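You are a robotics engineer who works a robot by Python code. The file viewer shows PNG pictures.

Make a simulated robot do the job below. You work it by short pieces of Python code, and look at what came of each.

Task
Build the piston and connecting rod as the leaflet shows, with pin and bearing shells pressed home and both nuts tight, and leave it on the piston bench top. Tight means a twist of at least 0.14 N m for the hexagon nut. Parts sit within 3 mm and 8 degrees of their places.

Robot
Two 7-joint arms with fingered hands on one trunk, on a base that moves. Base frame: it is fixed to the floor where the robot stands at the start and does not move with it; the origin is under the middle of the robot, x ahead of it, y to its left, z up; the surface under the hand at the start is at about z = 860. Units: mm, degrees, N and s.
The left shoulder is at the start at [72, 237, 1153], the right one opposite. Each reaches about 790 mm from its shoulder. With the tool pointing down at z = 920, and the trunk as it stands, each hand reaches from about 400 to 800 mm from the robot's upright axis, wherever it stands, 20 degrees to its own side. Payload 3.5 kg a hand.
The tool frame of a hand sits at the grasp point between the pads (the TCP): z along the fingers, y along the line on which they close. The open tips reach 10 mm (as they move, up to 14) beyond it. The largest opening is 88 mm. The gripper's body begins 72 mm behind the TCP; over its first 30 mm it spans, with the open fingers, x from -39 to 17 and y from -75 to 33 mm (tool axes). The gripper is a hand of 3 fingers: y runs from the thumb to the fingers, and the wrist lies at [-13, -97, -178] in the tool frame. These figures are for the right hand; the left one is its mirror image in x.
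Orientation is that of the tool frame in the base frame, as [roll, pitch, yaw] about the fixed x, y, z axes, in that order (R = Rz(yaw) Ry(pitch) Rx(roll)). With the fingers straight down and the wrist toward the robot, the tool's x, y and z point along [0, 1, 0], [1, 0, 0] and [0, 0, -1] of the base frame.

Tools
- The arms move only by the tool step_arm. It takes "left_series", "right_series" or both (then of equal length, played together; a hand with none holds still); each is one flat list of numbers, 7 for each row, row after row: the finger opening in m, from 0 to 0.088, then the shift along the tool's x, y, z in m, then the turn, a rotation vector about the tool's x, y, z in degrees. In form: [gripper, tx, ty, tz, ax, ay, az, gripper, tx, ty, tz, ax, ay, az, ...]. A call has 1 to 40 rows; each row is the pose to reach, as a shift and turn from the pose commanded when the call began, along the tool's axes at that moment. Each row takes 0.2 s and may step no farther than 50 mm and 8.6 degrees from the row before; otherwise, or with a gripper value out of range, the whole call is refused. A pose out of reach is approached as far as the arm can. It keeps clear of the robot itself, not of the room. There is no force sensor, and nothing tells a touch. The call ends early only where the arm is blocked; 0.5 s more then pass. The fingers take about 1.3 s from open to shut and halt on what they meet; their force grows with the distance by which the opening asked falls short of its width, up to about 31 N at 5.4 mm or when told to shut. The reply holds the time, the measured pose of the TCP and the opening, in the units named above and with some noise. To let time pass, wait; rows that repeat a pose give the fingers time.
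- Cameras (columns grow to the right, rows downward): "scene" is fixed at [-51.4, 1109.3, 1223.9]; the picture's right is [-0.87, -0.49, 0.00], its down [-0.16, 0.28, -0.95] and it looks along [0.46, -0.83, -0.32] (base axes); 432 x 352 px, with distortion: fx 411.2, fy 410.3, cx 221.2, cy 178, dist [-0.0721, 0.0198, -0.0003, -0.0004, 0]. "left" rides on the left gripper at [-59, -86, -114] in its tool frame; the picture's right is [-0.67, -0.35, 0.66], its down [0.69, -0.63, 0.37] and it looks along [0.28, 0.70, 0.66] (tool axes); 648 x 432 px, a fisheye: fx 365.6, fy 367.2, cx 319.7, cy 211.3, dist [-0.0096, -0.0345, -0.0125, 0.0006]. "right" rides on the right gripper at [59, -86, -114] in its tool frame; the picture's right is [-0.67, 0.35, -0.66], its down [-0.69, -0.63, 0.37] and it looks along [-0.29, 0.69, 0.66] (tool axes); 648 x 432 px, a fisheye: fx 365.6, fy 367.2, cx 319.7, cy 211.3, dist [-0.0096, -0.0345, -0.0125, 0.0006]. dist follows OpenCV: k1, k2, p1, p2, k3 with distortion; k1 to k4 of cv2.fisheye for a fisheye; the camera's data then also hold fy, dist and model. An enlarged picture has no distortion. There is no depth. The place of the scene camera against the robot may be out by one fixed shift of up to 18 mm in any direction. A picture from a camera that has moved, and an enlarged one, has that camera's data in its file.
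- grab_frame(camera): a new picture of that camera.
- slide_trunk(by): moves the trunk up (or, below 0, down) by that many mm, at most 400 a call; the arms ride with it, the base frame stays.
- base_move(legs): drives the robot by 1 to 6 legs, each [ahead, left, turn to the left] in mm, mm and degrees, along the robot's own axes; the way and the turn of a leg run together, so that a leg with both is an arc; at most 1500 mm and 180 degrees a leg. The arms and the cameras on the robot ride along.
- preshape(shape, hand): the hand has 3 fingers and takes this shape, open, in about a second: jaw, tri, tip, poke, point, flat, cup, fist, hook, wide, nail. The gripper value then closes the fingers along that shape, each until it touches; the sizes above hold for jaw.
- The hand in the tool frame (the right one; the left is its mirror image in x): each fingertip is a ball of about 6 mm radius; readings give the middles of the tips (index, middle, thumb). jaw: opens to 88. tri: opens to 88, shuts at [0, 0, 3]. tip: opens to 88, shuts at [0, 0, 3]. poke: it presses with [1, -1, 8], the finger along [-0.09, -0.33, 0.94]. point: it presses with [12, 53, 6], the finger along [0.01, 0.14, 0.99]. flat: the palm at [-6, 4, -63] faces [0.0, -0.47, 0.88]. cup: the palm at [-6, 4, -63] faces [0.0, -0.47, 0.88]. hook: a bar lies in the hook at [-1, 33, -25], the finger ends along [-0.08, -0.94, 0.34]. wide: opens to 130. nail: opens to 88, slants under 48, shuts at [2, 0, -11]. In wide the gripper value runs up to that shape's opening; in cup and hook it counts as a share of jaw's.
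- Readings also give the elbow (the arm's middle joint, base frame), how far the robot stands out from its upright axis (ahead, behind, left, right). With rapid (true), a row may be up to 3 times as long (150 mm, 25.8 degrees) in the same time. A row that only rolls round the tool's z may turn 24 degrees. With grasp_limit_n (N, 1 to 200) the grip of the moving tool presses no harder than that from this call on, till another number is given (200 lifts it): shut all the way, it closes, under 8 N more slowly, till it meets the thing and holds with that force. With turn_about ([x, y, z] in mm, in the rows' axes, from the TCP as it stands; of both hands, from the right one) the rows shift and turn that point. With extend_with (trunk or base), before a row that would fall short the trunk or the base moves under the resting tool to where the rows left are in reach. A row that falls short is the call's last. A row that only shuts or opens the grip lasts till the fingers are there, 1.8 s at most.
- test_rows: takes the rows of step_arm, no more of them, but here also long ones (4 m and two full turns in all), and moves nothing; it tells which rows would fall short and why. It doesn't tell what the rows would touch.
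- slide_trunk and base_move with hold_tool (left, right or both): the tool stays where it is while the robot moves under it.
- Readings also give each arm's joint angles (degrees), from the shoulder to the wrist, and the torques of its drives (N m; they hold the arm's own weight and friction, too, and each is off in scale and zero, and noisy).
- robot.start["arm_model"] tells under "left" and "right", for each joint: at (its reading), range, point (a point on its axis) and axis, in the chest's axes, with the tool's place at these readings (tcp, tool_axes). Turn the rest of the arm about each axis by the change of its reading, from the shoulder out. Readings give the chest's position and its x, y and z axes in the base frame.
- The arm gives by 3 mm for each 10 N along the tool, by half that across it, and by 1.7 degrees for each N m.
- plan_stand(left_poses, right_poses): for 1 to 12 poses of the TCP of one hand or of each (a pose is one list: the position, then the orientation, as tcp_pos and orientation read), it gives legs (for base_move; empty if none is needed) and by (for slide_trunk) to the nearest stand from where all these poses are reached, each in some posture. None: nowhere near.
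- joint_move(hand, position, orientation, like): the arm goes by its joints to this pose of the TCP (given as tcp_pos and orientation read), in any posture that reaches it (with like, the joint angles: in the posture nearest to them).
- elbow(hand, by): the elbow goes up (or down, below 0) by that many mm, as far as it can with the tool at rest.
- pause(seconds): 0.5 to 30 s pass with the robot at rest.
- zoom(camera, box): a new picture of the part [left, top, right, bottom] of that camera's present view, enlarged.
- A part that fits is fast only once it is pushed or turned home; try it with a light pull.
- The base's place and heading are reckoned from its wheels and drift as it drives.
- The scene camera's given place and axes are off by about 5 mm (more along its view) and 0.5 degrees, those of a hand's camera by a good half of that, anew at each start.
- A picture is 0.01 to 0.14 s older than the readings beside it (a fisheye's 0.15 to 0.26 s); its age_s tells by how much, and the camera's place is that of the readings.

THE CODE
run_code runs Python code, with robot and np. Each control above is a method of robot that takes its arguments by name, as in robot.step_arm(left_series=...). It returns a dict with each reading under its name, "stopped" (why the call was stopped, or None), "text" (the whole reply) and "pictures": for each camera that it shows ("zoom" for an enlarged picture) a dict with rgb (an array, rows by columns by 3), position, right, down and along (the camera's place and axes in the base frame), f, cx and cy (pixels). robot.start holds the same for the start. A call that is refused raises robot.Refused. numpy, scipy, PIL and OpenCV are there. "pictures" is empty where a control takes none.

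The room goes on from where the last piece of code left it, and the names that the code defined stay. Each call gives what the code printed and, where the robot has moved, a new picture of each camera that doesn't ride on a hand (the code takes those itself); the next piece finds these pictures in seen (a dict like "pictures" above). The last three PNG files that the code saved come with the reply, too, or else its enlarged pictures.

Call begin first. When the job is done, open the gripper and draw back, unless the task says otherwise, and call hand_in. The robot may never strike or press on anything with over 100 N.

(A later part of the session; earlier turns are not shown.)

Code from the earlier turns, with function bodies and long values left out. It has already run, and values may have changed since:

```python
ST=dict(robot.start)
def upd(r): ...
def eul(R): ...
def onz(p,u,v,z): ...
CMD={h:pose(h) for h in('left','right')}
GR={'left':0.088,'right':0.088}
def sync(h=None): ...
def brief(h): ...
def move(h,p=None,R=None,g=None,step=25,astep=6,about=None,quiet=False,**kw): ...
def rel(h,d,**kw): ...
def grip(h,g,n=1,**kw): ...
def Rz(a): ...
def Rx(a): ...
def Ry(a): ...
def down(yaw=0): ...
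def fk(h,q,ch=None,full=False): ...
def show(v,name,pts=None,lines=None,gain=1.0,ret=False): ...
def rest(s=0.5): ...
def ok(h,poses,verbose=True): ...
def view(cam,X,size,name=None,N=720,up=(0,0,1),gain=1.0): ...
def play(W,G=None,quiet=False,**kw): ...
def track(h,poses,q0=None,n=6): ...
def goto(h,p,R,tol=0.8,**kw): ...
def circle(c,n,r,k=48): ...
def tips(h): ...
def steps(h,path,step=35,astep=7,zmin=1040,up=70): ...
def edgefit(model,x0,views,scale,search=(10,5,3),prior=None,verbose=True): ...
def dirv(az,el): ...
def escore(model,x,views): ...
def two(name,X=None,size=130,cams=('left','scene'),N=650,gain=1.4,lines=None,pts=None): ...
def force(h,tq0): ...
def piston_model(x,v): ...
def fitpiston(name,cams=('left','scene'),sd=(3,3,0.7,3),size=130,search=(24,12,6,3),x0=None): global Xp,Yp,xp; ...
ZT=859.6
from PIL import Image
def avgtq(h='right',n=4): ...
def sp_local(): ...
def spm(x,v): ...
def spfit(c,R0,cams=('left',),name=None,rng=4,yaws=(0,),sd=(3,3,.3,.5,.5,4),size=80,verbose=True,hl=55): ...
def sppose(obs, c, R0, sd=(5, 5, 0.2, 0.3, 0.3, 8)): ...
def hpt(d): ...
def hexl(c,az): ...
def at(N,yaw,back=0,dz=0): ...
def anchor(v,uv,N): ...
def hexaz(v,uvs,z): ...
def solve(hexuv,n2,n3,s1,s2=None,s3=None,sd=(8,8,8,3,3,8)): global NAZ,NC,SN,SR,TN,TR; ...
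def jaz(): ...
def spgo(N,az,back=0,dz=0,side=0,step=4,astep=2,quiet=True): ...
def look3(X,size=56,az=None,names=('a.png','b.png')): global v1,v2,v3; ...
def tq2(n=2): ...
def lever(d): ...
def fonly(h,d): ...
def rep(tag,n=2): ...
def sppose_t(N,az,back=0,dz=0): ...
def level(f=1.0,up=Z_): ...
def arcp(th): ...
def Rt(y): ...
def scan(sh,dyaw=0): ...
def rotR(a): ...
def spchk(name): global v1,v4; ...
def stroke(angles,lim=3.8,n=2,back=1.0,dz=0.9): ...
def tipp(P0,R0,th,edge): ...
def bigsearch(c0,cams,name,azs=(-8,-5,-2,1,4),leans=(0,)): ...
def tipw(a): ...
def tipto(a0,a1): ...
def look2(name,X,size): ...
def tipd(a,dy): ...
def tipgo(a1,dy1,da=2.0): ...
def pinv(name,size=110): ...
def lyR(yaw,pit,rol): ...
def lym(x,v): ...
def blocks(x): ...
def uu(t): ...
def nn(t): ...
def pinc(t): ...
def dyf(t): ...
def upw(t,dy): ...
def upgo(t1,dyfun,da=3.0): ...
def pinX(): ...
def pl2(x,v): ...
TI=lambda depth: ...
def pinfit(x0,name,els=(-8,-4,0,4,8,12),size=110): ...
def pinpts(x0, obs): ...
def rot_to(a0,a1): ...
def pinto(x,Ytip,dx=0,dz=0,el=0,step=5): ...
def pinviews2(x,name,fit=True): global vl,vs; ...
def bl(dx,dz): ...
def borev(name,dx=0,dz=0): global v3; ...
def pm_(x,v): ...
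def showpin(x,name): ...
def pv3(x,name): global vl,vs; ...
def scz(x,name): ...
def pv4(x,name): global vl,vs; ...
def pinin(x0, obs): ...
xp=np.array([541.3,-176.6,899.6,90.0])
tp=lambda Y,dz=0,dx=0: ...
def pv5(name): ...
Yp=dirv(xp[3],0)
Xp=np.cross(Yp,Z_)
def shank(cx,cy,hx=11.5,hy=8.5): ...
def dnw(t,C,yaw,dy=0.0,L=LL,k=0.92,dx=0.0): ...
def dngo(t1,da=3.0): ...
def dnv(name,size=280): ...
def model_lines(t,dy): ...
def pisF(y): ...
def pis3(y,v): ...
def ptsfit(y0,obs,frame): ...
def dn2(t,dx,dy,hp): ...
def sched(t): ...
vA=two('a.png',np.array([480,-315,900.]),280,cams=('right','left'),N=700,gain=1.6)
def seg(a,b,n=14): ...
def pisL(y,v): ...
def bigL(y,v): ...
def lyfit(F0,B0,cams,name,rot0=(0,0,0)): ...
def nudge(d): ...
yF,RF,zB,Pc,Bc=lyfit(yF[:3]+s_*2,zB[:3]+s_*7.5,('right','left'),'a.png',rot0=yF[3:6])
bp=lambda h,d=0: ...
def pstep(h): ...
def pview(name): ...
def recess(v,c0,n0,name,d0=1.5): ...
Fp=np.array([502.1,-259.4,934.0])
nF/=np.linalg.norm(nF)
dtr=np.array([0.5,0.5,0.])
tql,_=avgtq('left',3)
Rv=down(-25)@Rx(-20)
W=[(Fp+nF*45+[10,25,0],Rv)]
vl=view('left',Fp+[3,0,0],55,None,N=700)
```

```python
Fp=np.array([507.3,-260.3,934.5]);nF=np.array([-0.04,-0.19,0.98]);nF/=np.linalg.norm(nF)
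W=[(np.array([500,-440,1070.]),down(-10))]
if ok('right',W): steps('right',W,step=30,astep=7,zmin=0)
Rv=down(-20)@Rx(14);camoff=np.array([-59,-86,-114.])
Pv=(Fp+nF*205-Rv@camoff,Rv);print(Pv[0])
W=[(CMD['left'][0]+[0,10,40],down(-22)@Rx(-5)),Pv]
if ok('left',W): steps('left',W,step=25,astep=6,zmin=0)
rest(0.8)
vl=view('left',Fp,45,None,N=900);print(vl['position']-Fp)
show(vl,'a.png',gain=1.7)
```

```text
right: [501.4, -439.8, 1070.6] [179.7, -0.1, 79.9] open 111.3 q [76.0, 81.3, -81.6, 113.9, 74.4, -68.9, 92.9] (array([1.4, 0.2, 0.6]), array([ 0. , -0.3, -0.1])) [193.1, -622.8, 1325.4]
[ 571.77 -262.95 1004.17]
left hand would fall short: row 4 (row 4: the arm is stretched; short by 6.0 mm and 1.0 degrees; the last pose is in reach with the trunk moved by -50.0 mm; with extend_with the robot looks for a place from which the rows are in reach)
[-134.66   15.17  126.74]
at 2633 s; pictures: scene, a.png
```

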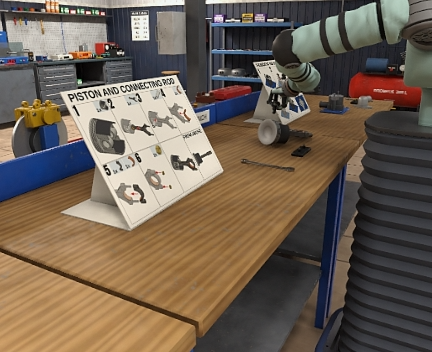

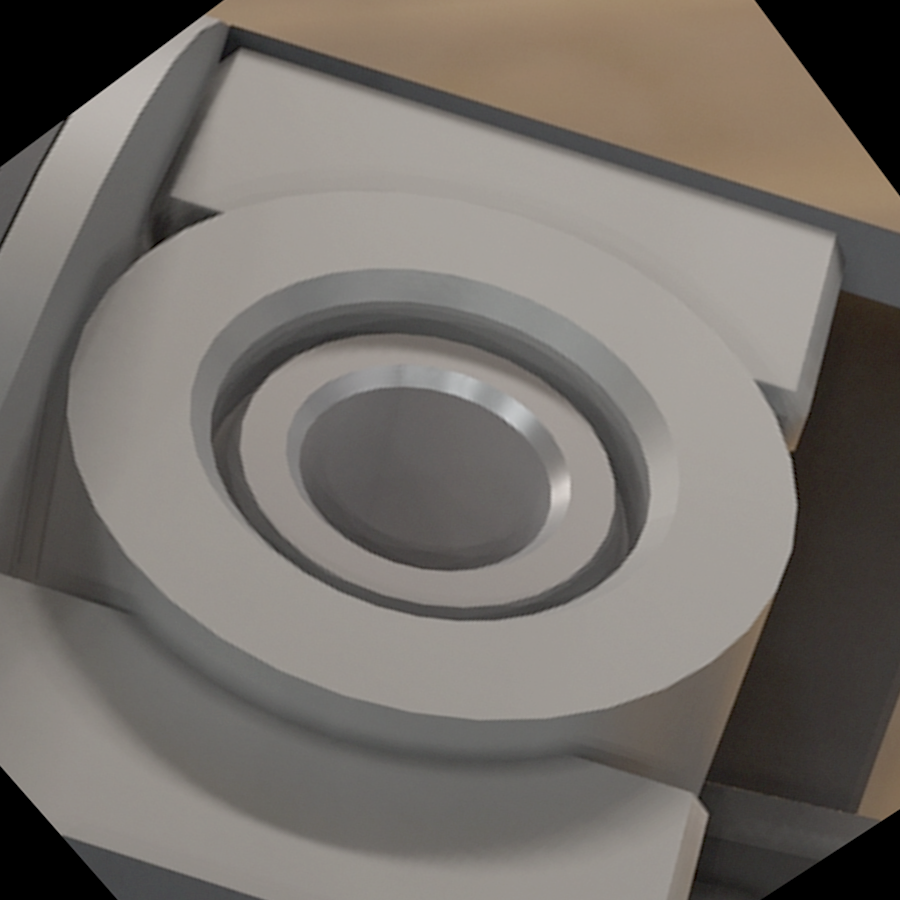

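```python
W=[(np.array([480,-130,1040.]),down(-25)@Rx(-10)),(np.array([450,-40,1070.]),down(-35))]
if ok('left',W): steps('left',W,step=30,astep=7,zmin=0)
Rv=down(10)@Rx(14);camR=np.array([59,-86,-114.])
Pv=(Fp+nF*200-Rv@camR,Rv);print(Pv[0])
if ok('right',[Pv]): steps('right',[Pv],step=25,astep=6,zmin=0)
rest(0.8)
vr=view('right',Fp,45,None,N=900);print(vr['position']-Fp)
def conc(v,name):
    def m1(y,v): return [circle(Fp+v['right']*y[0]+v['down']*y[1]-nF*1.0,nF,y[2],72)]
    def m2(y,v): return [circle(Fp+v['right']*y[0]+v['down']*y[1]-nF*2.03,nF,y[2],72)]
    g=np.arange(-4,4.1,0.25)
    a=edgefit(m1,max([np.r_[i,j,11.3] for i in g for j in g],key=lambda y:escore(lambda y,v:m1(y,v)+m2(np.r_[y[:2],9.55],v),y,[v])),[v],[1,1,0.2],search=(8,5,3))
    b=edgefit(m2,np.r_[a[:2],9.55],[v],[1,1,0.2],search=(8,5,3));print('offset',b[:2]-a[:2])
    show(v,name,lines=[(m1(a,v)[0],0),(m2(b,v)[0],1)],gain=1.7)
conc(vr,'a.png')
```

```text
left: [480.4, -129.7, 1038.8] [169.4, 0.0, 64.7] open 0.1 q [83.5, 41.6, -87.3, 111.1, 53.3, -69.1, 101.0] (array([ 0.4,  0.3, -1.2]), array([-0.3, -0.5, -0.3])) [324.3, 210.7, 1276.0]
left: [450.7, -39.1, 1069.8] [179.7, 0.1, 54.9] open 0.1 q [88.6, 60.2, -90.8, 118.7, 72.5, -54.4, 72.4] (array([ 0.7,  0.9, -0.2]), array([-0.3, -0.2, -0.1])) [276.3, 284.1, 1336.6]
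[ 564.56 -346.74  999.27]
right: [566.7, -347.5, 999.6] [-166.2, 0.0, 100.0] open 111.3 q [75.7, 53.9, -82.0, 80.6, 93.5, -64.9, 55.9] (array([ 2.1, -0.8,  0.3]), array([ 0. , -0.2,  0. ])) [288.1, -532.6, 1274.6]
[ -3.36 -37.7  194.48]
fit [-0.76  0.7  11.19] inl 1.0
fit [-0.76  0.72  9.63] inl 1.0
offset [-0.    0.02]
at 2638 s; pictures: scene, a.png
```

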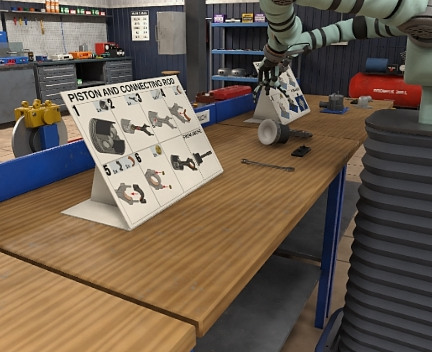

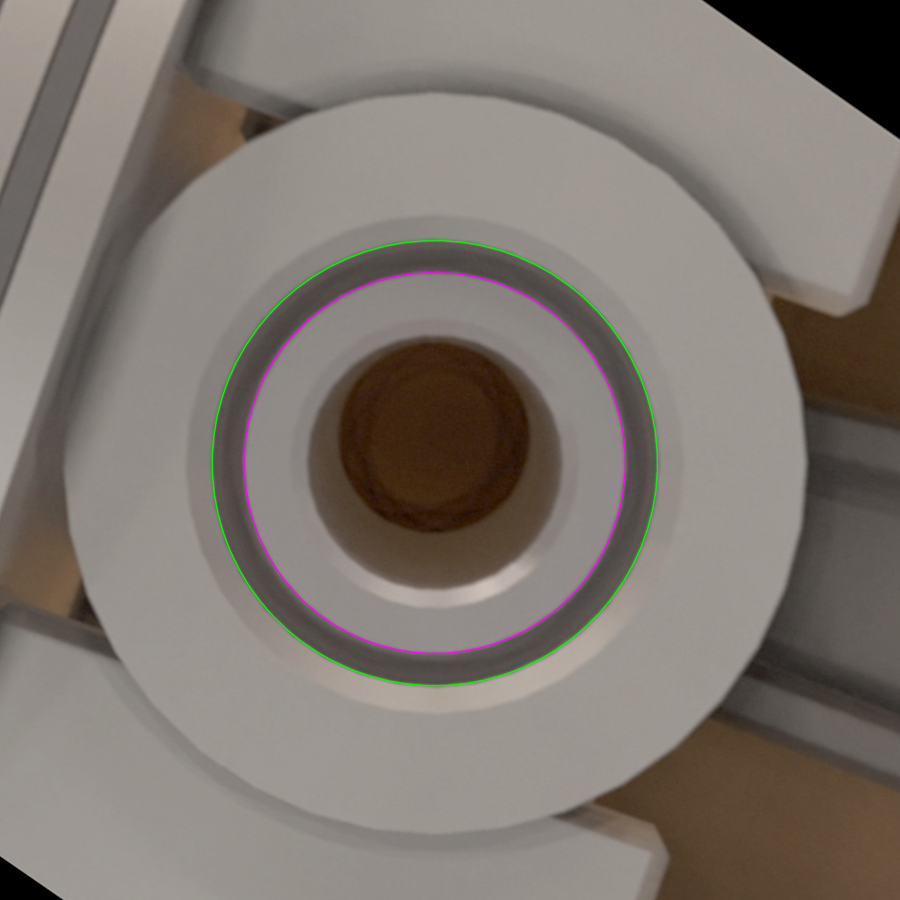

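```python
W=[(np.array([505,-380,1045.]),down(-15))]
if ok('right',W): steps('right',W,step=30,astep=7,zmin=0)
W=[(np.array([470,-150,1050.]),down(-25))]
if ok('left',W): steps('left',W,step=35,astep=7,zmin=0)
rest(0.6)
yF,RF,zB,Pc,Bc=lyfit(Fp,zB[:3],('right','left'),'a.png',rot0=yF[3:6])
u=(Bc-Pc)/np.linalg.norm(Bc-Pc);HD=np.degrees(np.arctan2(u[0],-u[1]));TH=90+np.degrees(np.arcsin(-u[2]));print(Pc,Bc,HD,TH)
Mm=np.diag([1,-1,1.])
E4=Bc-Rz(HD)@(Mm@(pinc(TH)+149.5*uu(TH)));print(E4);E4[2]=ZT
RH0=down(0)@Ry(-90)
def lw(t,dy=0.0):
    p=E4+Rz(HD)@(Mm@(pinc(t)+140.5*uu(t)+np.array([-4.5,dy,0])-2.5*nn(t)))
    return p,Rz(HD)@Rx(t)@RH0
print(lw(TH),lw(0))
r=robot.plan_stand(left_poses=[list(map(float,np.r_[lw(t)[0],eul(lw(t)[1])])) for t in(TH,60,30,0)]);print(r['text'][:300])
```

```text
right: [505.8, -380.6, 1045.1] [179.4, -0.3, 75.1] open 111.3 q [76.8, 69.6, -84.5, 112.8, 70.6, -78.7, 110.9] (array([ 0.8, -0.6,  0.1]), array([ 0.1, -0.7,  0.1])) [238.7, -588.1, 1306.6]
left: [470.5, -149.3, 1049.0] [179.9, 0.1, 64.7] open 0.1 q [90.8, 36.5, -90.0, 104.3, 71.3, -68.4, 95.2] (array([ 0.5,  0.7, -1. ]), array([-0.1, -0. , -0.3])) [332.9, 173.1, 1313.6]
F [ 506.93 -259.36  933.63] n [-0.05 -0.2   0.98] head -19.65 [ -3.09 -17.48] B [ 461.74 -395.99  883.47] nb [-0.03 -0.14  0.99] len 151.8 phi 1.65 tilt 2.11
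[ 508.73 -252.27  898.17] [ 462.08 -394.52  873.08] -18.157023588081874 99.51652453123465
[ 523.22 -208.08  858.51]
(array([ 460.7 , -384.29,  873.19]), array([[ 0.31,  0.95,  0.05],
       [ 0.94, -0.31,  0.16],
       [ 0.17,  0.  , -0.99]])) (array([ 531.88, -167.24, 1040.1 ]), array([[ 0.  ,  0.95, -0.31],
       [ 0.  , -0.31, -0.95],
       [-1.  ,  0.  , -0.  ]]))
solution.py:74: UserWarning: Gimbal lock detected. Setting third angle to zero since it is not possible to uniquely determine all angles.
legs: [[0.0, -150.0, 0.0]]
by: -100.0
at 2642 s; pictures: scene, a.png
```

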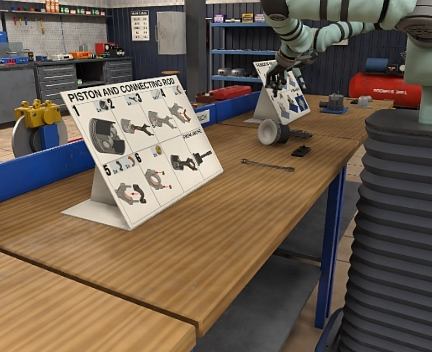

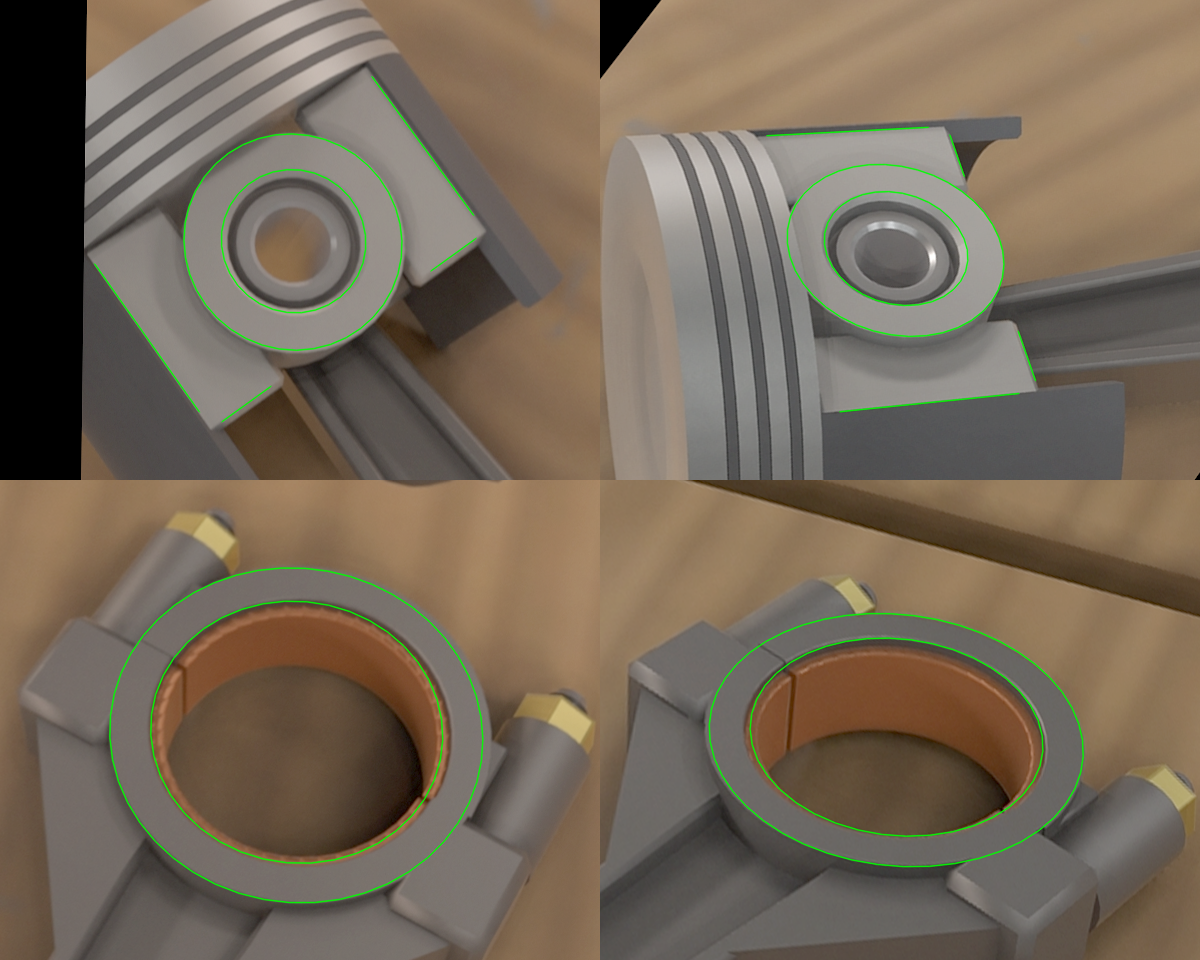

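```python
print('neighbour leaflet',onz(vA[1],92,33,ZT),onz(vA[1],355,93,ZT),onz(vA[1],438,0,ZT),'seam',onz(vA[1],20,110,ZT),onz(vA[1],690,283,ZT))
print(ST['stands out'],ST['robot x, y, heading'])
for h,W in(('right',[(np.array([430,-380,1130.]),down(-5))]),('left',[(np.array([450,-60,1130.]),down(-25))])):
    if ok(h,W): steps(h,W,step=35,astep=7,zmin=0)
```

```text
neighbour leaflet [ 788.43 -559.25  859.6 ] [ 598.34 -564.56  859.6 ] [ 602.61 -705.07  859.6 ] seam [ 768.28 -459.08  859.6 ] [ 372.14 -470.76  859.6 ]
[578.0, 230.0, 363.0, 533.0] [-0.7, -127.5, 0.4]
right: [430.0, -380.4, 1130.3] [179.9, -0.2, 84.7] open 111.3 q [82.4, 84.5, -80.2, 131.7, 81.2, -80.2, 103.6] (array([ 0. , -0.4,  0.3]), array([ 0.2, -0.1, -0.3])) [180.2, -620.7, 1366.7]
left: [450.5, -57.8, 1128.1] [179.7, 0.2, 64.7] open 0.1 q [94.5, 57.2, -87.3, 119.2, 80.3, -67.3, 87.3] (array([ 0.5,  2.2, -1.9]), array([-0.3, -0.2, -0.3])) [284.1, 264.4, 1376.3]
at 2645 s; pictures: scene
```

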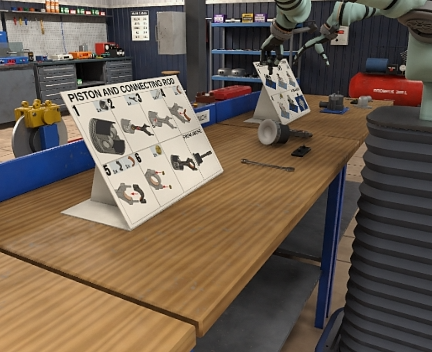

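```python
r=upd(robot.base_move(legs=[[0,-150,0]]));print(r['stopped'],ST['robot x, y, heading']);rest(0.8)
r=upd(robot.slide_trunk(by=-70));print(r['stopped']);rest(0.8);sync('left');sync('right')
for h in('left','right'):print(brief(h),ST[h+'_elbow'])
print(ST['chest position'])
pl=[(lw(TH)[0]+[0,0,90],lw(TH)[1])]+[lw(t) for t in(TH,80,60,40,20,0)]
track('left',pl);print(ok('left',pl))
```

```text
None [-2.4, -277.9, 0.1]
None
left: [449.7, -207.0, 1058.4] [180.0, 0.1, 64.8] open 0.1 q [89.6, 57.8, -77.6, 122.4, 81.9, -76.7, 89.0] [302.7, 123.1, 1272.1]
right: [429.9, -528.7, 1061.1] [-180.0, -0.2, 84.7] open 111.3 q [70.4, 85.1, -62.6, 134.6, 84.2, -88.0, 104.0] [189.2, -780.5, 1268.0]
[-7.2, -278.0, 1218.4]
   left [ 461. -384.  963.] [ 87.  13. -82.  88.  73. -97. 107.] 0.0 elbow [ 346.  -88. 1189.] wrist [ 363. -370. 1141.]
   left [ 461. -384.  873.] [ 72.   8. -80.  80.  56. -93. 100.] 0.0 elbow [ 320.  -91. 1104.] wrist [ 363. -370. 1051.]
   left [ 465. -371.  930.] [ 66.  20. -67.  94.  58. -83.  95.] 0.0 elbow [ 320.  -20. 1096.] wrist [ 387. -299. 1103.]
   left [ 476. -338.  985.] [ 60.  32. -56. 101.  66. -67.  87.] 0.0 elbow [ 304.   49. 1095.] wrist [ 415. -213. 1133.]
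   left [ 492. -289. 1025.] [ 53.  42. -47. 101.  84. -48.  68.] 0.001 elbow [ 274.  106. 1090.] wrist [ 445. -122. 1129.]
   left [ 512. -229. 1044.] [ 39.  37. -27.  92. 112. -54.  43.] 0.0 elbow [ 230.  106. 1035.] wrist [ 473.  -36. 1093.]
   left [ 532. -167. 1040.] [ 33.  16.   5.  76. 123. -85.  41.] 0.0 elbow [212.  28. 980.] wrist [ 495.   32. 1027.]
True
at 2650 s; pictures: scene
```

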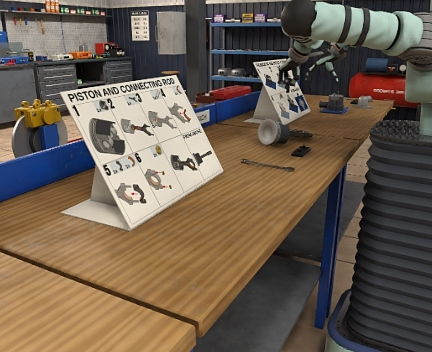

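```python
upd(robot.preshape(shape='wide',hand='left'));GR['left']=0.13
grip('left',110,1,quiet=True)
W=[(np.array([470,-300,1010.]),down(-18))]
if ok('left',W): steps('left',W,step=30,astep=7,zmin=0)
rest(0.7)
vb=view('left',np.array([461,-395,886.]),100,None,N=700)
def bigZ(y,v): return bigL(np.r_[y[:2],886.3,y[2:4]],v)
g=np.arange(-6,6.1,1.0)
st=max([np.r_[461+i,-395+j,-0.04,-0.15] for i in g for j in g],key=lambda y:escore(bigZ,y,[vb]))
zb=edgefit(bigZ,st,[vb],[2,2,0.03,0.03],search=(10,6,3));show(vb,'a.png',lines=bigZ(zb,vb),gain=1.6)
yl,nl,zl=recess(view('left',Fp,60,None,N=700),Fp,nF,'b.png')
```

```text
left: [471.9, -301.6, 1011.8] [179.7, -0.1, 72.1] open 110.3 q [90.5, 36.0, -82.3, 107.2, 75.9, -84.1, 105.3] (array([ 1.9, -1.6,  1.8]), array([ 0. , -0.3,  0.1])) [346.5, 22.9, 1238.4]
fit [ 460.33 -393.07   -0.03   -0.15] inl 0.73
face [ 506.23 -257.4   933.  ] n [-0.04 -0.14  0.99] recess [ 1.17 -0.39  9.68] view angle 32.9
at 2654 s; pictures: scene, a.png, b.png
```

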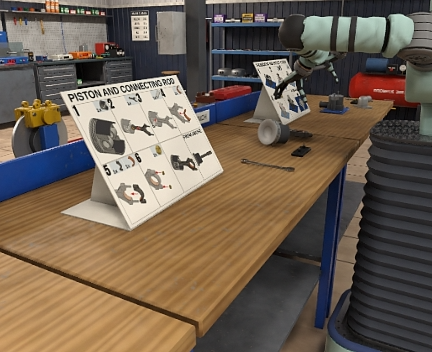

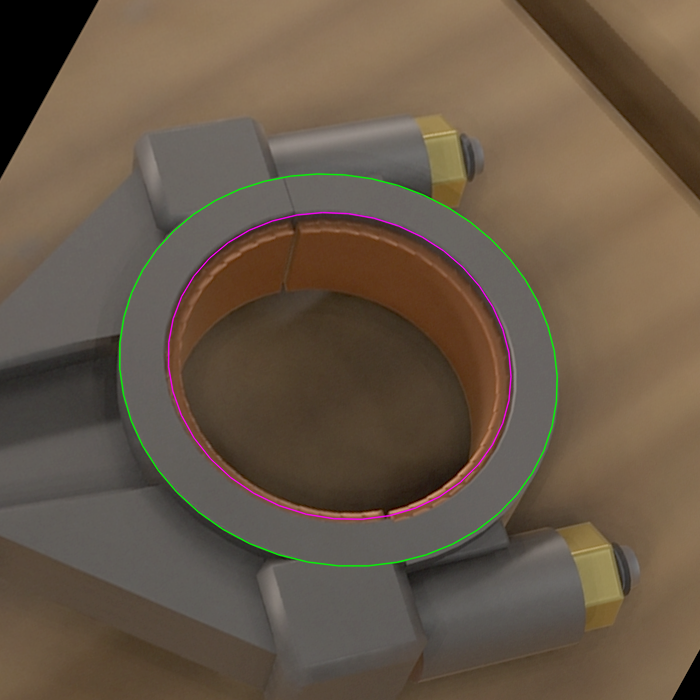

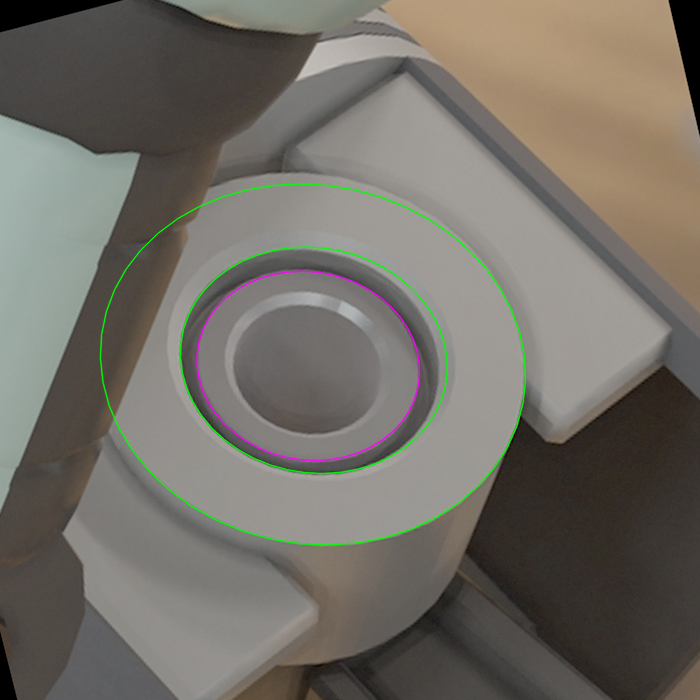

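```python
Bc=np.array([460.6,-391.5,875.9]);HD=-18.5;TH=99.2
E4=Bc-Rz(HD)@(Mm@(pinc(TH)+149.5*uu(TH)));print(E4);E4[2]=ZT
g0=lw(TH)
W=[(g0[0]-g0[1][:,2]*90,g0[1]),(g0[0]-g0[1][:,2]*22,g0[1]),g0]
GR['left']=0.108
if ok('left',W):
    steps('left',W[:2],step=25,astep=6,zmin=0);move('left',*g0,step=7);rest(0.5)
s4=Rz(HD)@np.array([1,0,0.]);u4=Rz(HD)@Mm@uu(TH);n4=Rz(HD)@Mm@nn(TH)
print([np.round([(q-Bc)@s4,(q-Bc)@u4,(q-Bc)@n4],1) for q in tips('left')])
two('a.png',Bc,150,cams=('left','right'),N=700,gain=1.6,pts=tips('left'));
```

```text
[ 522.83 -205.51  860.37]
left: [455.7, -395.0, 963.6] [179.8, -9.0, 71.5] open 109.0 q [93.1, 12.2, -87.4, 88.2, 75.9, -92.2, 109.9] (array([ 1. , -0.1,  0.7]), array([-0.3, -0.1, -0. ])) [347.6, -101.1, 1217.1]
left: [458.9, -386.3, 896.6] [179.8, -9.0, 71.5] open 109.0 q [85.8, 10.0, -91.8, 83.8, 66.3, -86.4, 109.0] (array([ 0.7, -1.7,  0.8]), array([-0.3, -0.1, -0. ])) [342.7, -97.1, 1172.2]
left: [460.6, -382.7, 874.8] [179.8, -9.0, 71.5] open 109.0 q [83.5, 9.3, -93.1, 81.8, 63.2, -84.2, 108.4] err (array([ 1.3, -1.4,  0.7]), array([-0.3, -0.1, -0. ]))
[array([57.5, -1.6,  1.7]), array([ 58.5, -15.7,   0.4]), array([-62.4,  -6.4,   0.9])]
at 2659 s; pictures: scene, a.png
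```

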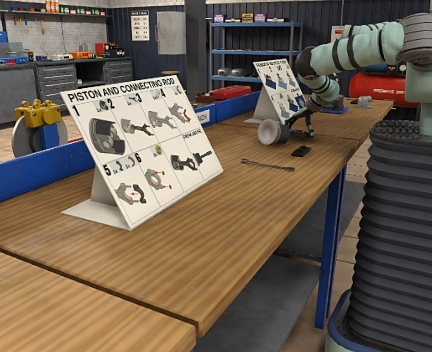

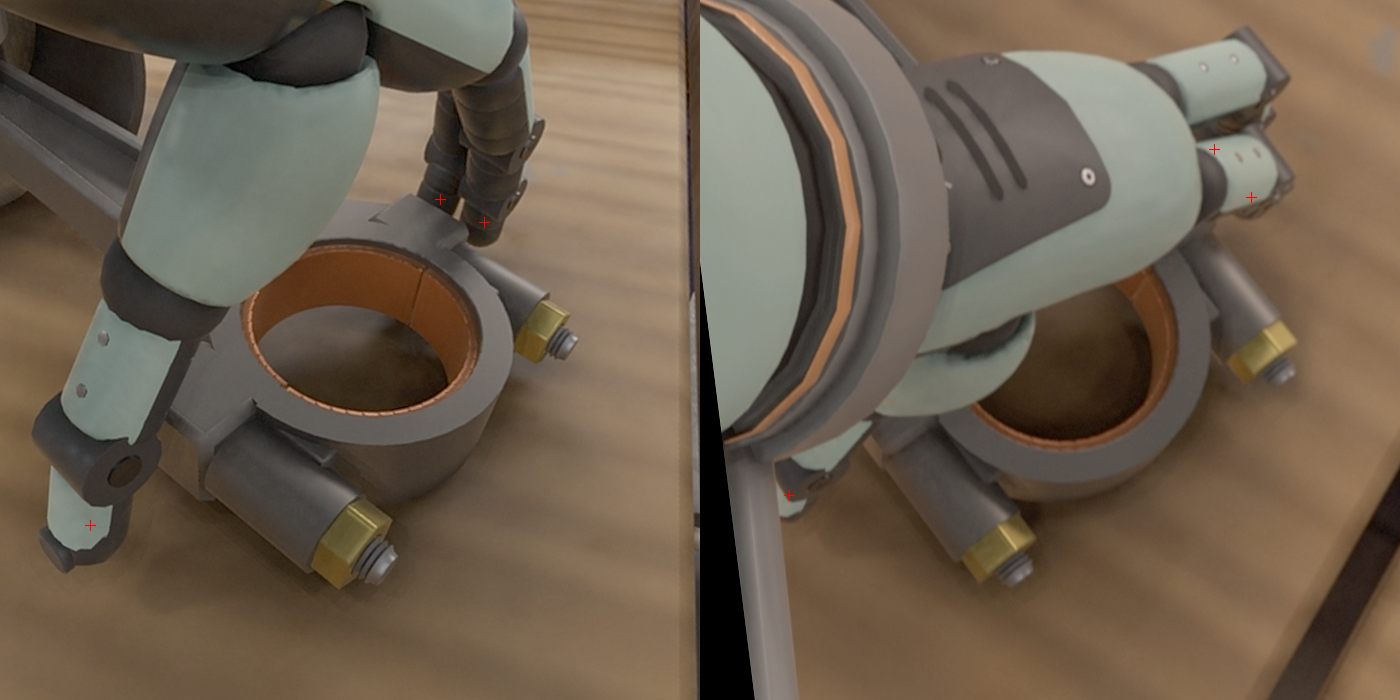

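```python
LW=139.0
def lw(t,dy=0.0):
    p=E4+Rz(HD)@(Mm@(pinc(t)+LW*uu(t)+np.array([-4.5,dy,0])-2.5*nn(t)))
    return p,Rz(HD)@Rx(t)@RH0
move('left',lw(TH)[0]-u4*1.0,lw(TH)[1],step=3,quiet=True);grip('left',94,2,quiet=True);grip('left',70,4,grasp_limit_n=28)
print([np.round([(q-Bc)@s4,(q-Bc)@u4,(q-Bc)@n4],1) for q in tips('left')])
LS=[TH,0.0]
def lgo(t1,dyfun,da=3.0):
    n=int(np.ceil(abs(t1-LS[0])/da));ts=[LS[0]+(t1-LS[0])*k/n for k in range(1,n+1)]
    W=[lw(t,dyfun(t)) for t in ts]
    if not ok('left',W): return None
    r=play({'left':W},{'left':[GR['left']]*len(W)});LS[:]=[t1,dyfun(t1)];return r
dyu=lambda t:0.12*(TH-max(t,27))
if 78<ST['left_opening']<92:
    lgo(50,dyu);rest(0.5)
two('a.png',(CMD['left'][0]+E4)/2+[0,0,20],280,cams=('right','scene'),N=700,gain=1.6);
```

```text
left: [461.5, -380.6, 876.9] [179.6, -9.0, 71.5] open 81.7 q [83.6, 9.8, -93.0, 82.3, 63.1, -84.2, 108.3] err (array([ 1.4, -1.7,  2.4]), array([-0.3, -0.3, -0.1]))
[array([49.5, -5.4, -2.1]), array([ 47.1, -19. ,  -4.2]), array([-49.6, -10.5,  -2.7])]
left: [480.6, -318.5, 1006.6] [179.7, 40.1, 71.2] open 83.9 q [74.0, 45.6, -74.5, 104.2, 67.8, -38.6, 91.0] err (array([-0.2, -1.6,  0.3]), array([-0.2, -0.2, -0.1]))
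at 2667 s; pictures: scene, a.png
```

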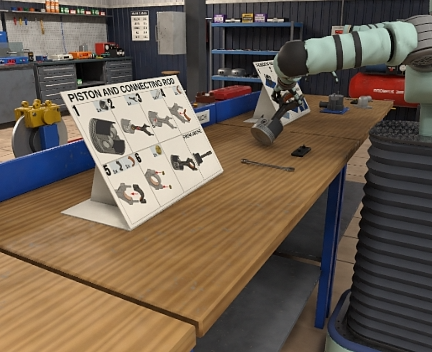

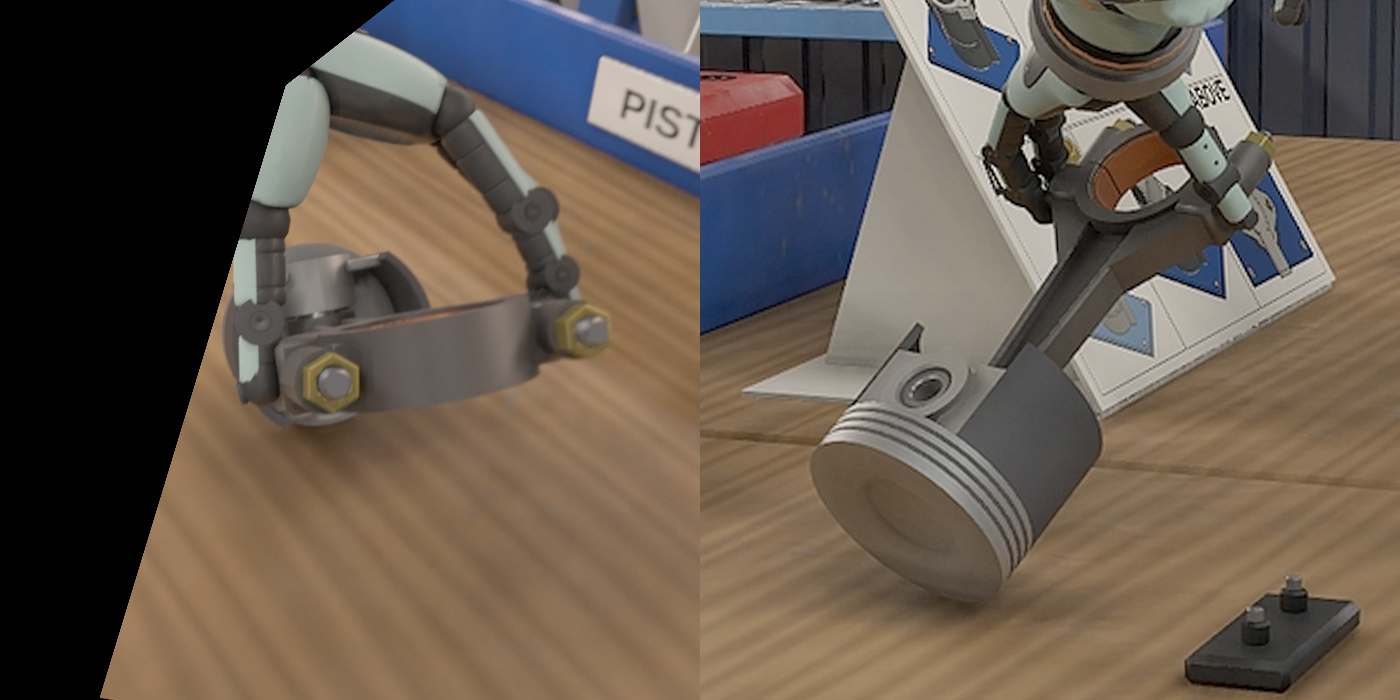

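```python
lgo(0,dyu);rest(0.5)
CS=E4+Rz(HD)@(Mm@(pinc(0)+np.array([0,LS[1],0])));print(CS,tips('left'),ST['left_elbow'])
upd(robot.preshape(shape='poke',hand='right'));GR['right']=0.0
AZ=90+HD
Rq=Rz(HD)@down(0)@Ry(58)@Rx(-16)
Yq=dirv(AZ,0)
W=[(np.array([450,-440,1020.]),Rz(-10)@down(0)@Ry(30)@Rx(-8)),(CS-Yq*110+[0,0,30],Rq),(CS-Yq*55,Rq),(CS-Yq*30,Rq)]
track('right',W);print(ok('right',W))
```

```text
left: [530.5, -173.2, 1040.1] [75.9, 89.1, -32.6] open 81.7 q [36.5, 38.8, -27.3, 78.4, 151.0, -56.1, 17.9] err (array([ 1.5, -0.3,  1.5]), array([-0.5, -0.8, -0. ]))
[ 534.04 -172.    899.6 ] [[ 576.42 -190.32 1046.32]
 [ 576.08 -192.63 1031.64]
 [ 485.18 -160.16 1038.43]] [219.4, 119.5, 1030.3]
   right [ 450. -440. 1020.] [ 37.  64. -38. 135.  53. -81. 119.] 0.0 elbow [ 186. -763. 1112.] wrist [ 315. -510. 1155.]
   right [ 499. -276.  930.] [ 12.   3. -31. 106. -10. -53. 108.] 0.0 elbow [ 100. -518.  919.] wrist [ 323. -354.  995.]
   right [ 517. -224.  900.] [ 17.  -3. -33.  92. -22. -47. 115.] 0.0 elbow [ 119. -480.  926.] wrist [ 341. -301.  965.]
   right [ 525. -200.  900.] [ 20.  -5. -35.  87. -25. -48. 120.] 0.0 elbow [ 134. -466.  933.] wrist [ 349. -278.  965.]
True
at 2673 s; pictures: scene
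```

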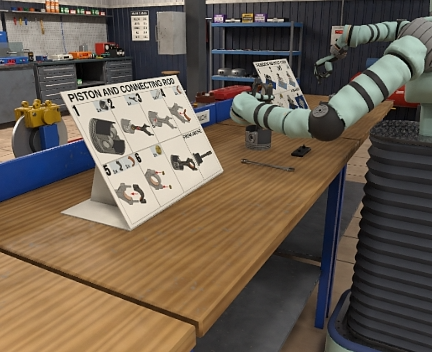

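```python
Rq=Rz(HD)@down(0)@Ry(64)@Rx(-24)
fbR=np.array([2.0,-1.0,2.0])
W=[(np.array([460,-420,1010.]),Rz(-10)@down(0)@Ry(25)@Rx(-8)),(np.array([485,-320,960.]),Rz(-15)@down(0)@Ry(45)@Rx(-15)),(CS-Yq*100+[0,0,15],Rq)]
if ok('right',W+[(CS-Yq*30,Rq)]):
    for P_ in W:
        r=move('right',*P_,step=25,astep=6,quiet=True);print(brief('right'),ST['right_elbow'])
        if r['stopped']: break
        if ST['right_elbow'][2]<1080: upd(robot.elbow(hand='right',by=70));print('  elbow',ST['right_elbow'])
rest(0.7)
vs_=fitpiston('a.png',('right',),x0=np.r_[CS[:2],899.8,AZ],sd=(3,3,0.3,3));print(xp,ST['right_fingertips'])
show(view('scene',CS+[-60,-60,40],380,None,N=800),'b.png',gain=1.5)
```

```text
right: [460.9, -420.1, 1008.6] [171.9, -25.0, 80.0] open 0.1 q [56.9, 66.9, -61.7, 132.8, 51.1, -81.1, 131.1] [230.6, -749.0, 1170.9]
right: [485.7, -319.9, 957.1] [164.8, -45.0, 75.2] open 0.1 q [43.8, 41.7, -62.7, 120.4, 16.8, -82.6, 149.7] [240.7, -672.2, 1046.1]
  elbow [281.3, -676.1, 1112.3]
right: [503.1, -267.0, 914.1] [155.6, -63.8, 72.0] open 0.1 q [35.7, 24.1, -65.4, 100.7, -16.7, -77.7, 173.1] [210.7, -594.8, 978.8]
  elbow [210.7, -594.8, 978.8]
fit [ 534.07 -170.94  900.76   69.51] inl 0.69
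[ 534.07 -170.94  900.76   69.51] [[1.4, -0.8, 1.9], [-8.0, -3.2, -40.6], [4.3, -2.6, -33.8]]
at 2680 s; pictures: scene, a.png, b.png
```

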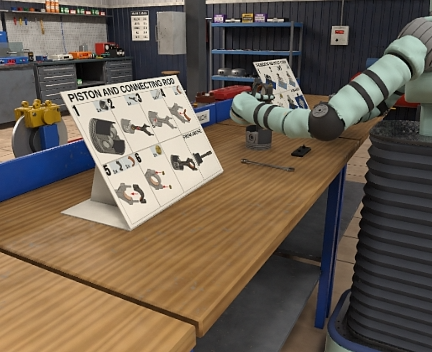

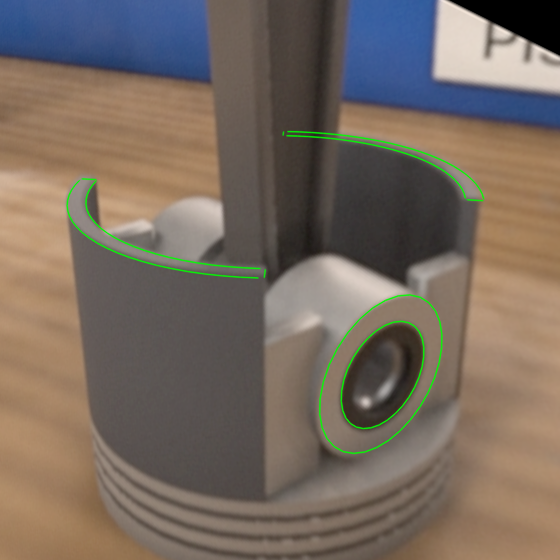

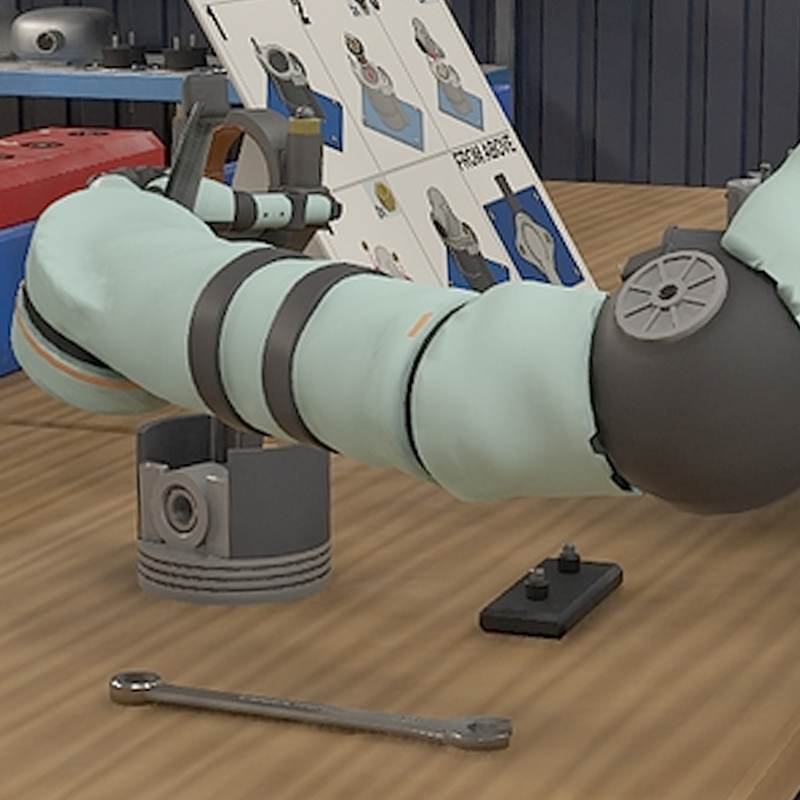

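```python
xp[2]=900.0
fbR=np.array([1.6,-0.8,1.9])
tq_=lambda Y,dx=-1.5,dz=0.0:(xp[:3]-Yp*Y+Xp*dx+[0,0,dz]-Rq@fbR,Rq)
W=[tq_(65),tq_(47),tq_(30)]
print(fk('right',np.array(ST['right_joint angles']),None,True)[2][[3,5]])
if ok('right',W):
    move('right',*W[0],step=12,quiet=True);goto('right',*W[1],step=5);rest(0.6)
    print(fk('right',np.array(ST['right_joint angles']),None,True)[2][[3,5]])
def tview(name):
    vr=view('right',xp[:3]-Yp*38,60,None,N=650);vs=view('scene',xp[:3]+Yp*20,110,None,N=650)
    vr['faces']=(-36,);vs['faces']=(36,)
    Image.fromarray(np.hstack([show(vr,None,gain=1.7,ret=True,lines=[(L,0) for L in piston_model(xp,vr)],pts=np.array([tips('right')[0]])),show(vs,None,gain=1.7,ret=True,lines=[(L,0) for L in piston_model(xp,vs)])])).save(name)
    d=tips('right')[0]-xp[:3];print('ball',round(d@Xp,1),round(d@Yp,1),round(d[2],1))
tview('a.png')
```

```text
[[ 211.78 -595.62  981.33]
 [ 310.62 -326.79  958.11]]
right: [513.9, -218.3, 900.4] [155.8, -63.8, 71.7] open 0.1 q [31.6, 10.7, -58.0, 88.8, -26.7, -69.2, 165.0] err (array([-1.5, -1.4,  0.9]), array([-0.2, -0. ,  0. ])) elbow [190.9, -533.0, 956.3]
[[ 190.8  -532.4   956.14]
 [ 322.54 -277.3   943.82]]
ball -2.2 -48.5 1.0
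at 2684 s; pictures: scene, a.png
```

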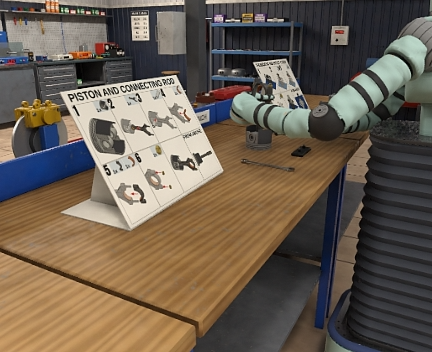

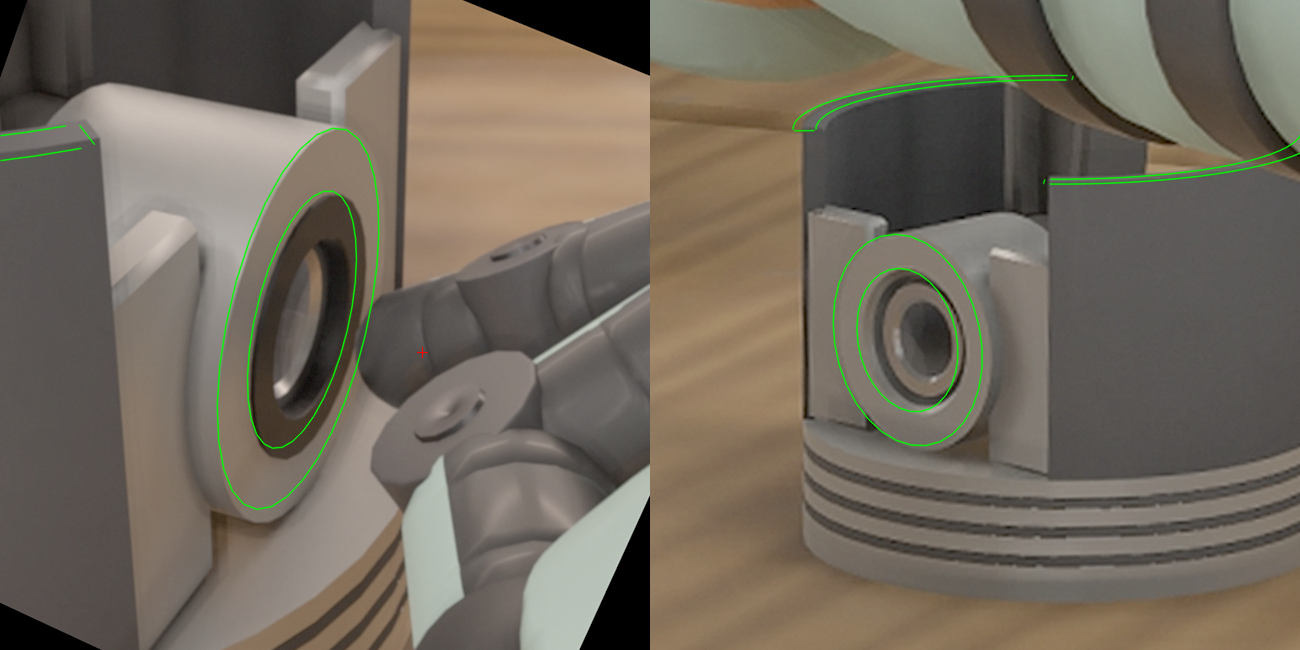

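```python
vs0=view('scene',xp[:3]+Yp*36,50,None,N=650)
rel('left',[0,0,1.0],quiet=True);rest(0.5)
tqr,_=avgtq('right',3)
for Y in(42,39,36.5,34):
    move('right',*tq_(Y,-1.2),step=1.2,quiet=True);rest(0.5);f=force('right',tqr);d=tips('right')[0]-xp[:3];print(Y,round(f@Yp,1),f,'ballY',round(d@Yp,1))
tview('a.png')
vs1=view('scene',xp[:3]+Yp*36,50,None,N=650)
Image.fromarray(np.hstack([show(v,None,gain=1.8,ret=True) for v in(vs0,vs1)])).save('b.png')
```

```text
42 0.2 [ 0.22  0.1  -0.03] ballY -41.8
39 0.3 [ 0.09  0.27 -0.06] ballY -39.9
36.5 3.6 [2.04 3.05 0.2 ] ballY -39.7
34 6.4 [ 3.12  5.67 -1.37] ballY -38.0
ball 2.0 -38.0 -0.2
at 2693 s; pictures: scene, a.png, b.png
```

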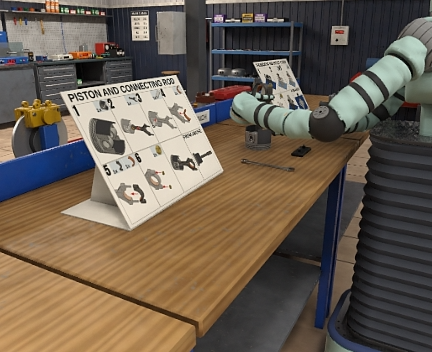

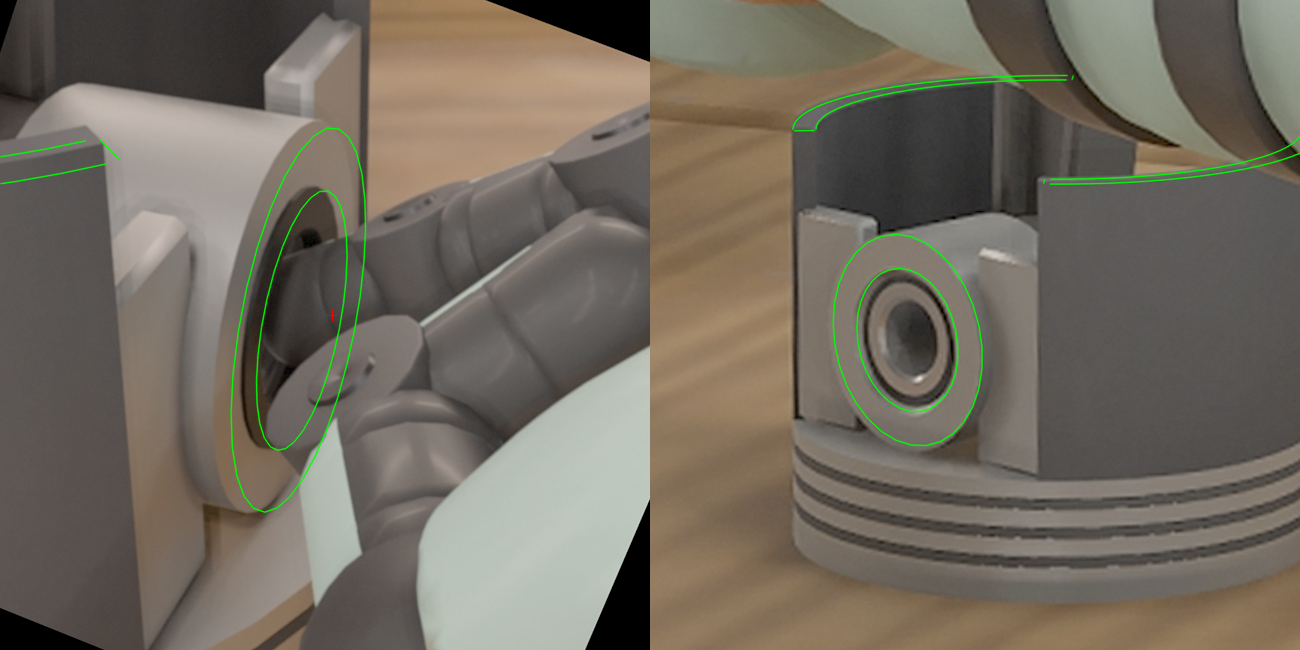

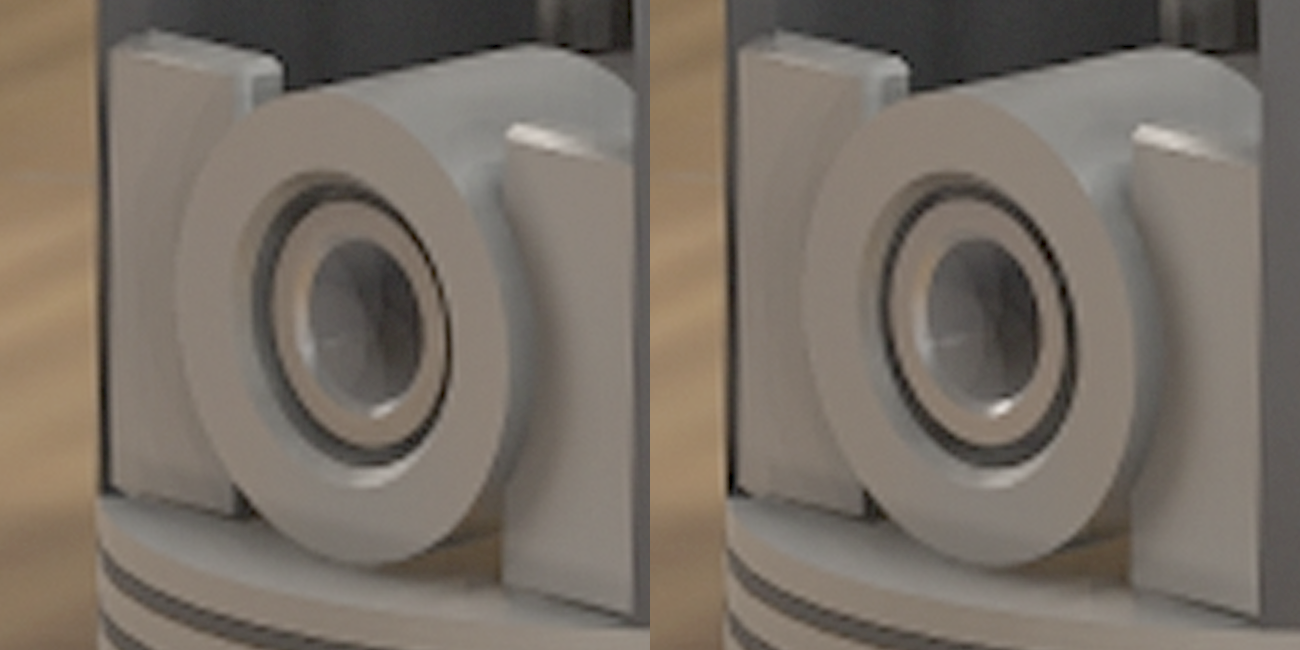

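```python
move('right',*tq_(55,-1.2),step=3,quiet=True);rest(1.0)
vs2=view('scene',xp[:3]+Yp*36,50,None,N=650)
Image.fromarray(np.hstack([show(v,None,gain=1.8,ret=True) for v in(vs1,vs2)])).save('b.png')
for v in(vs0,vs1,vs2): recess(v,xp[:3]+Yp*37,Yp,None)
tview('a.png')
```

```text
face [ 545.29 -136.98  899.91] n [ 0.35  0.94 -0.  ] recess [2.04 0.01 9.56] view angle 47.4
face [ 546.81 -136.03  899.87] n [ 0.35  0.94 -0.  ] recess [1.21 0.4  9.62] view angle 47.7
face [ 546.69 -136.3   899.86] n [ 0.35  0.94 -0.  ] recess [1.11 0.11 9.58] view angle 47.5
ball -0.9 -54.1 0.4
at 2696 s; pictures: scene, b.png, a.png
```

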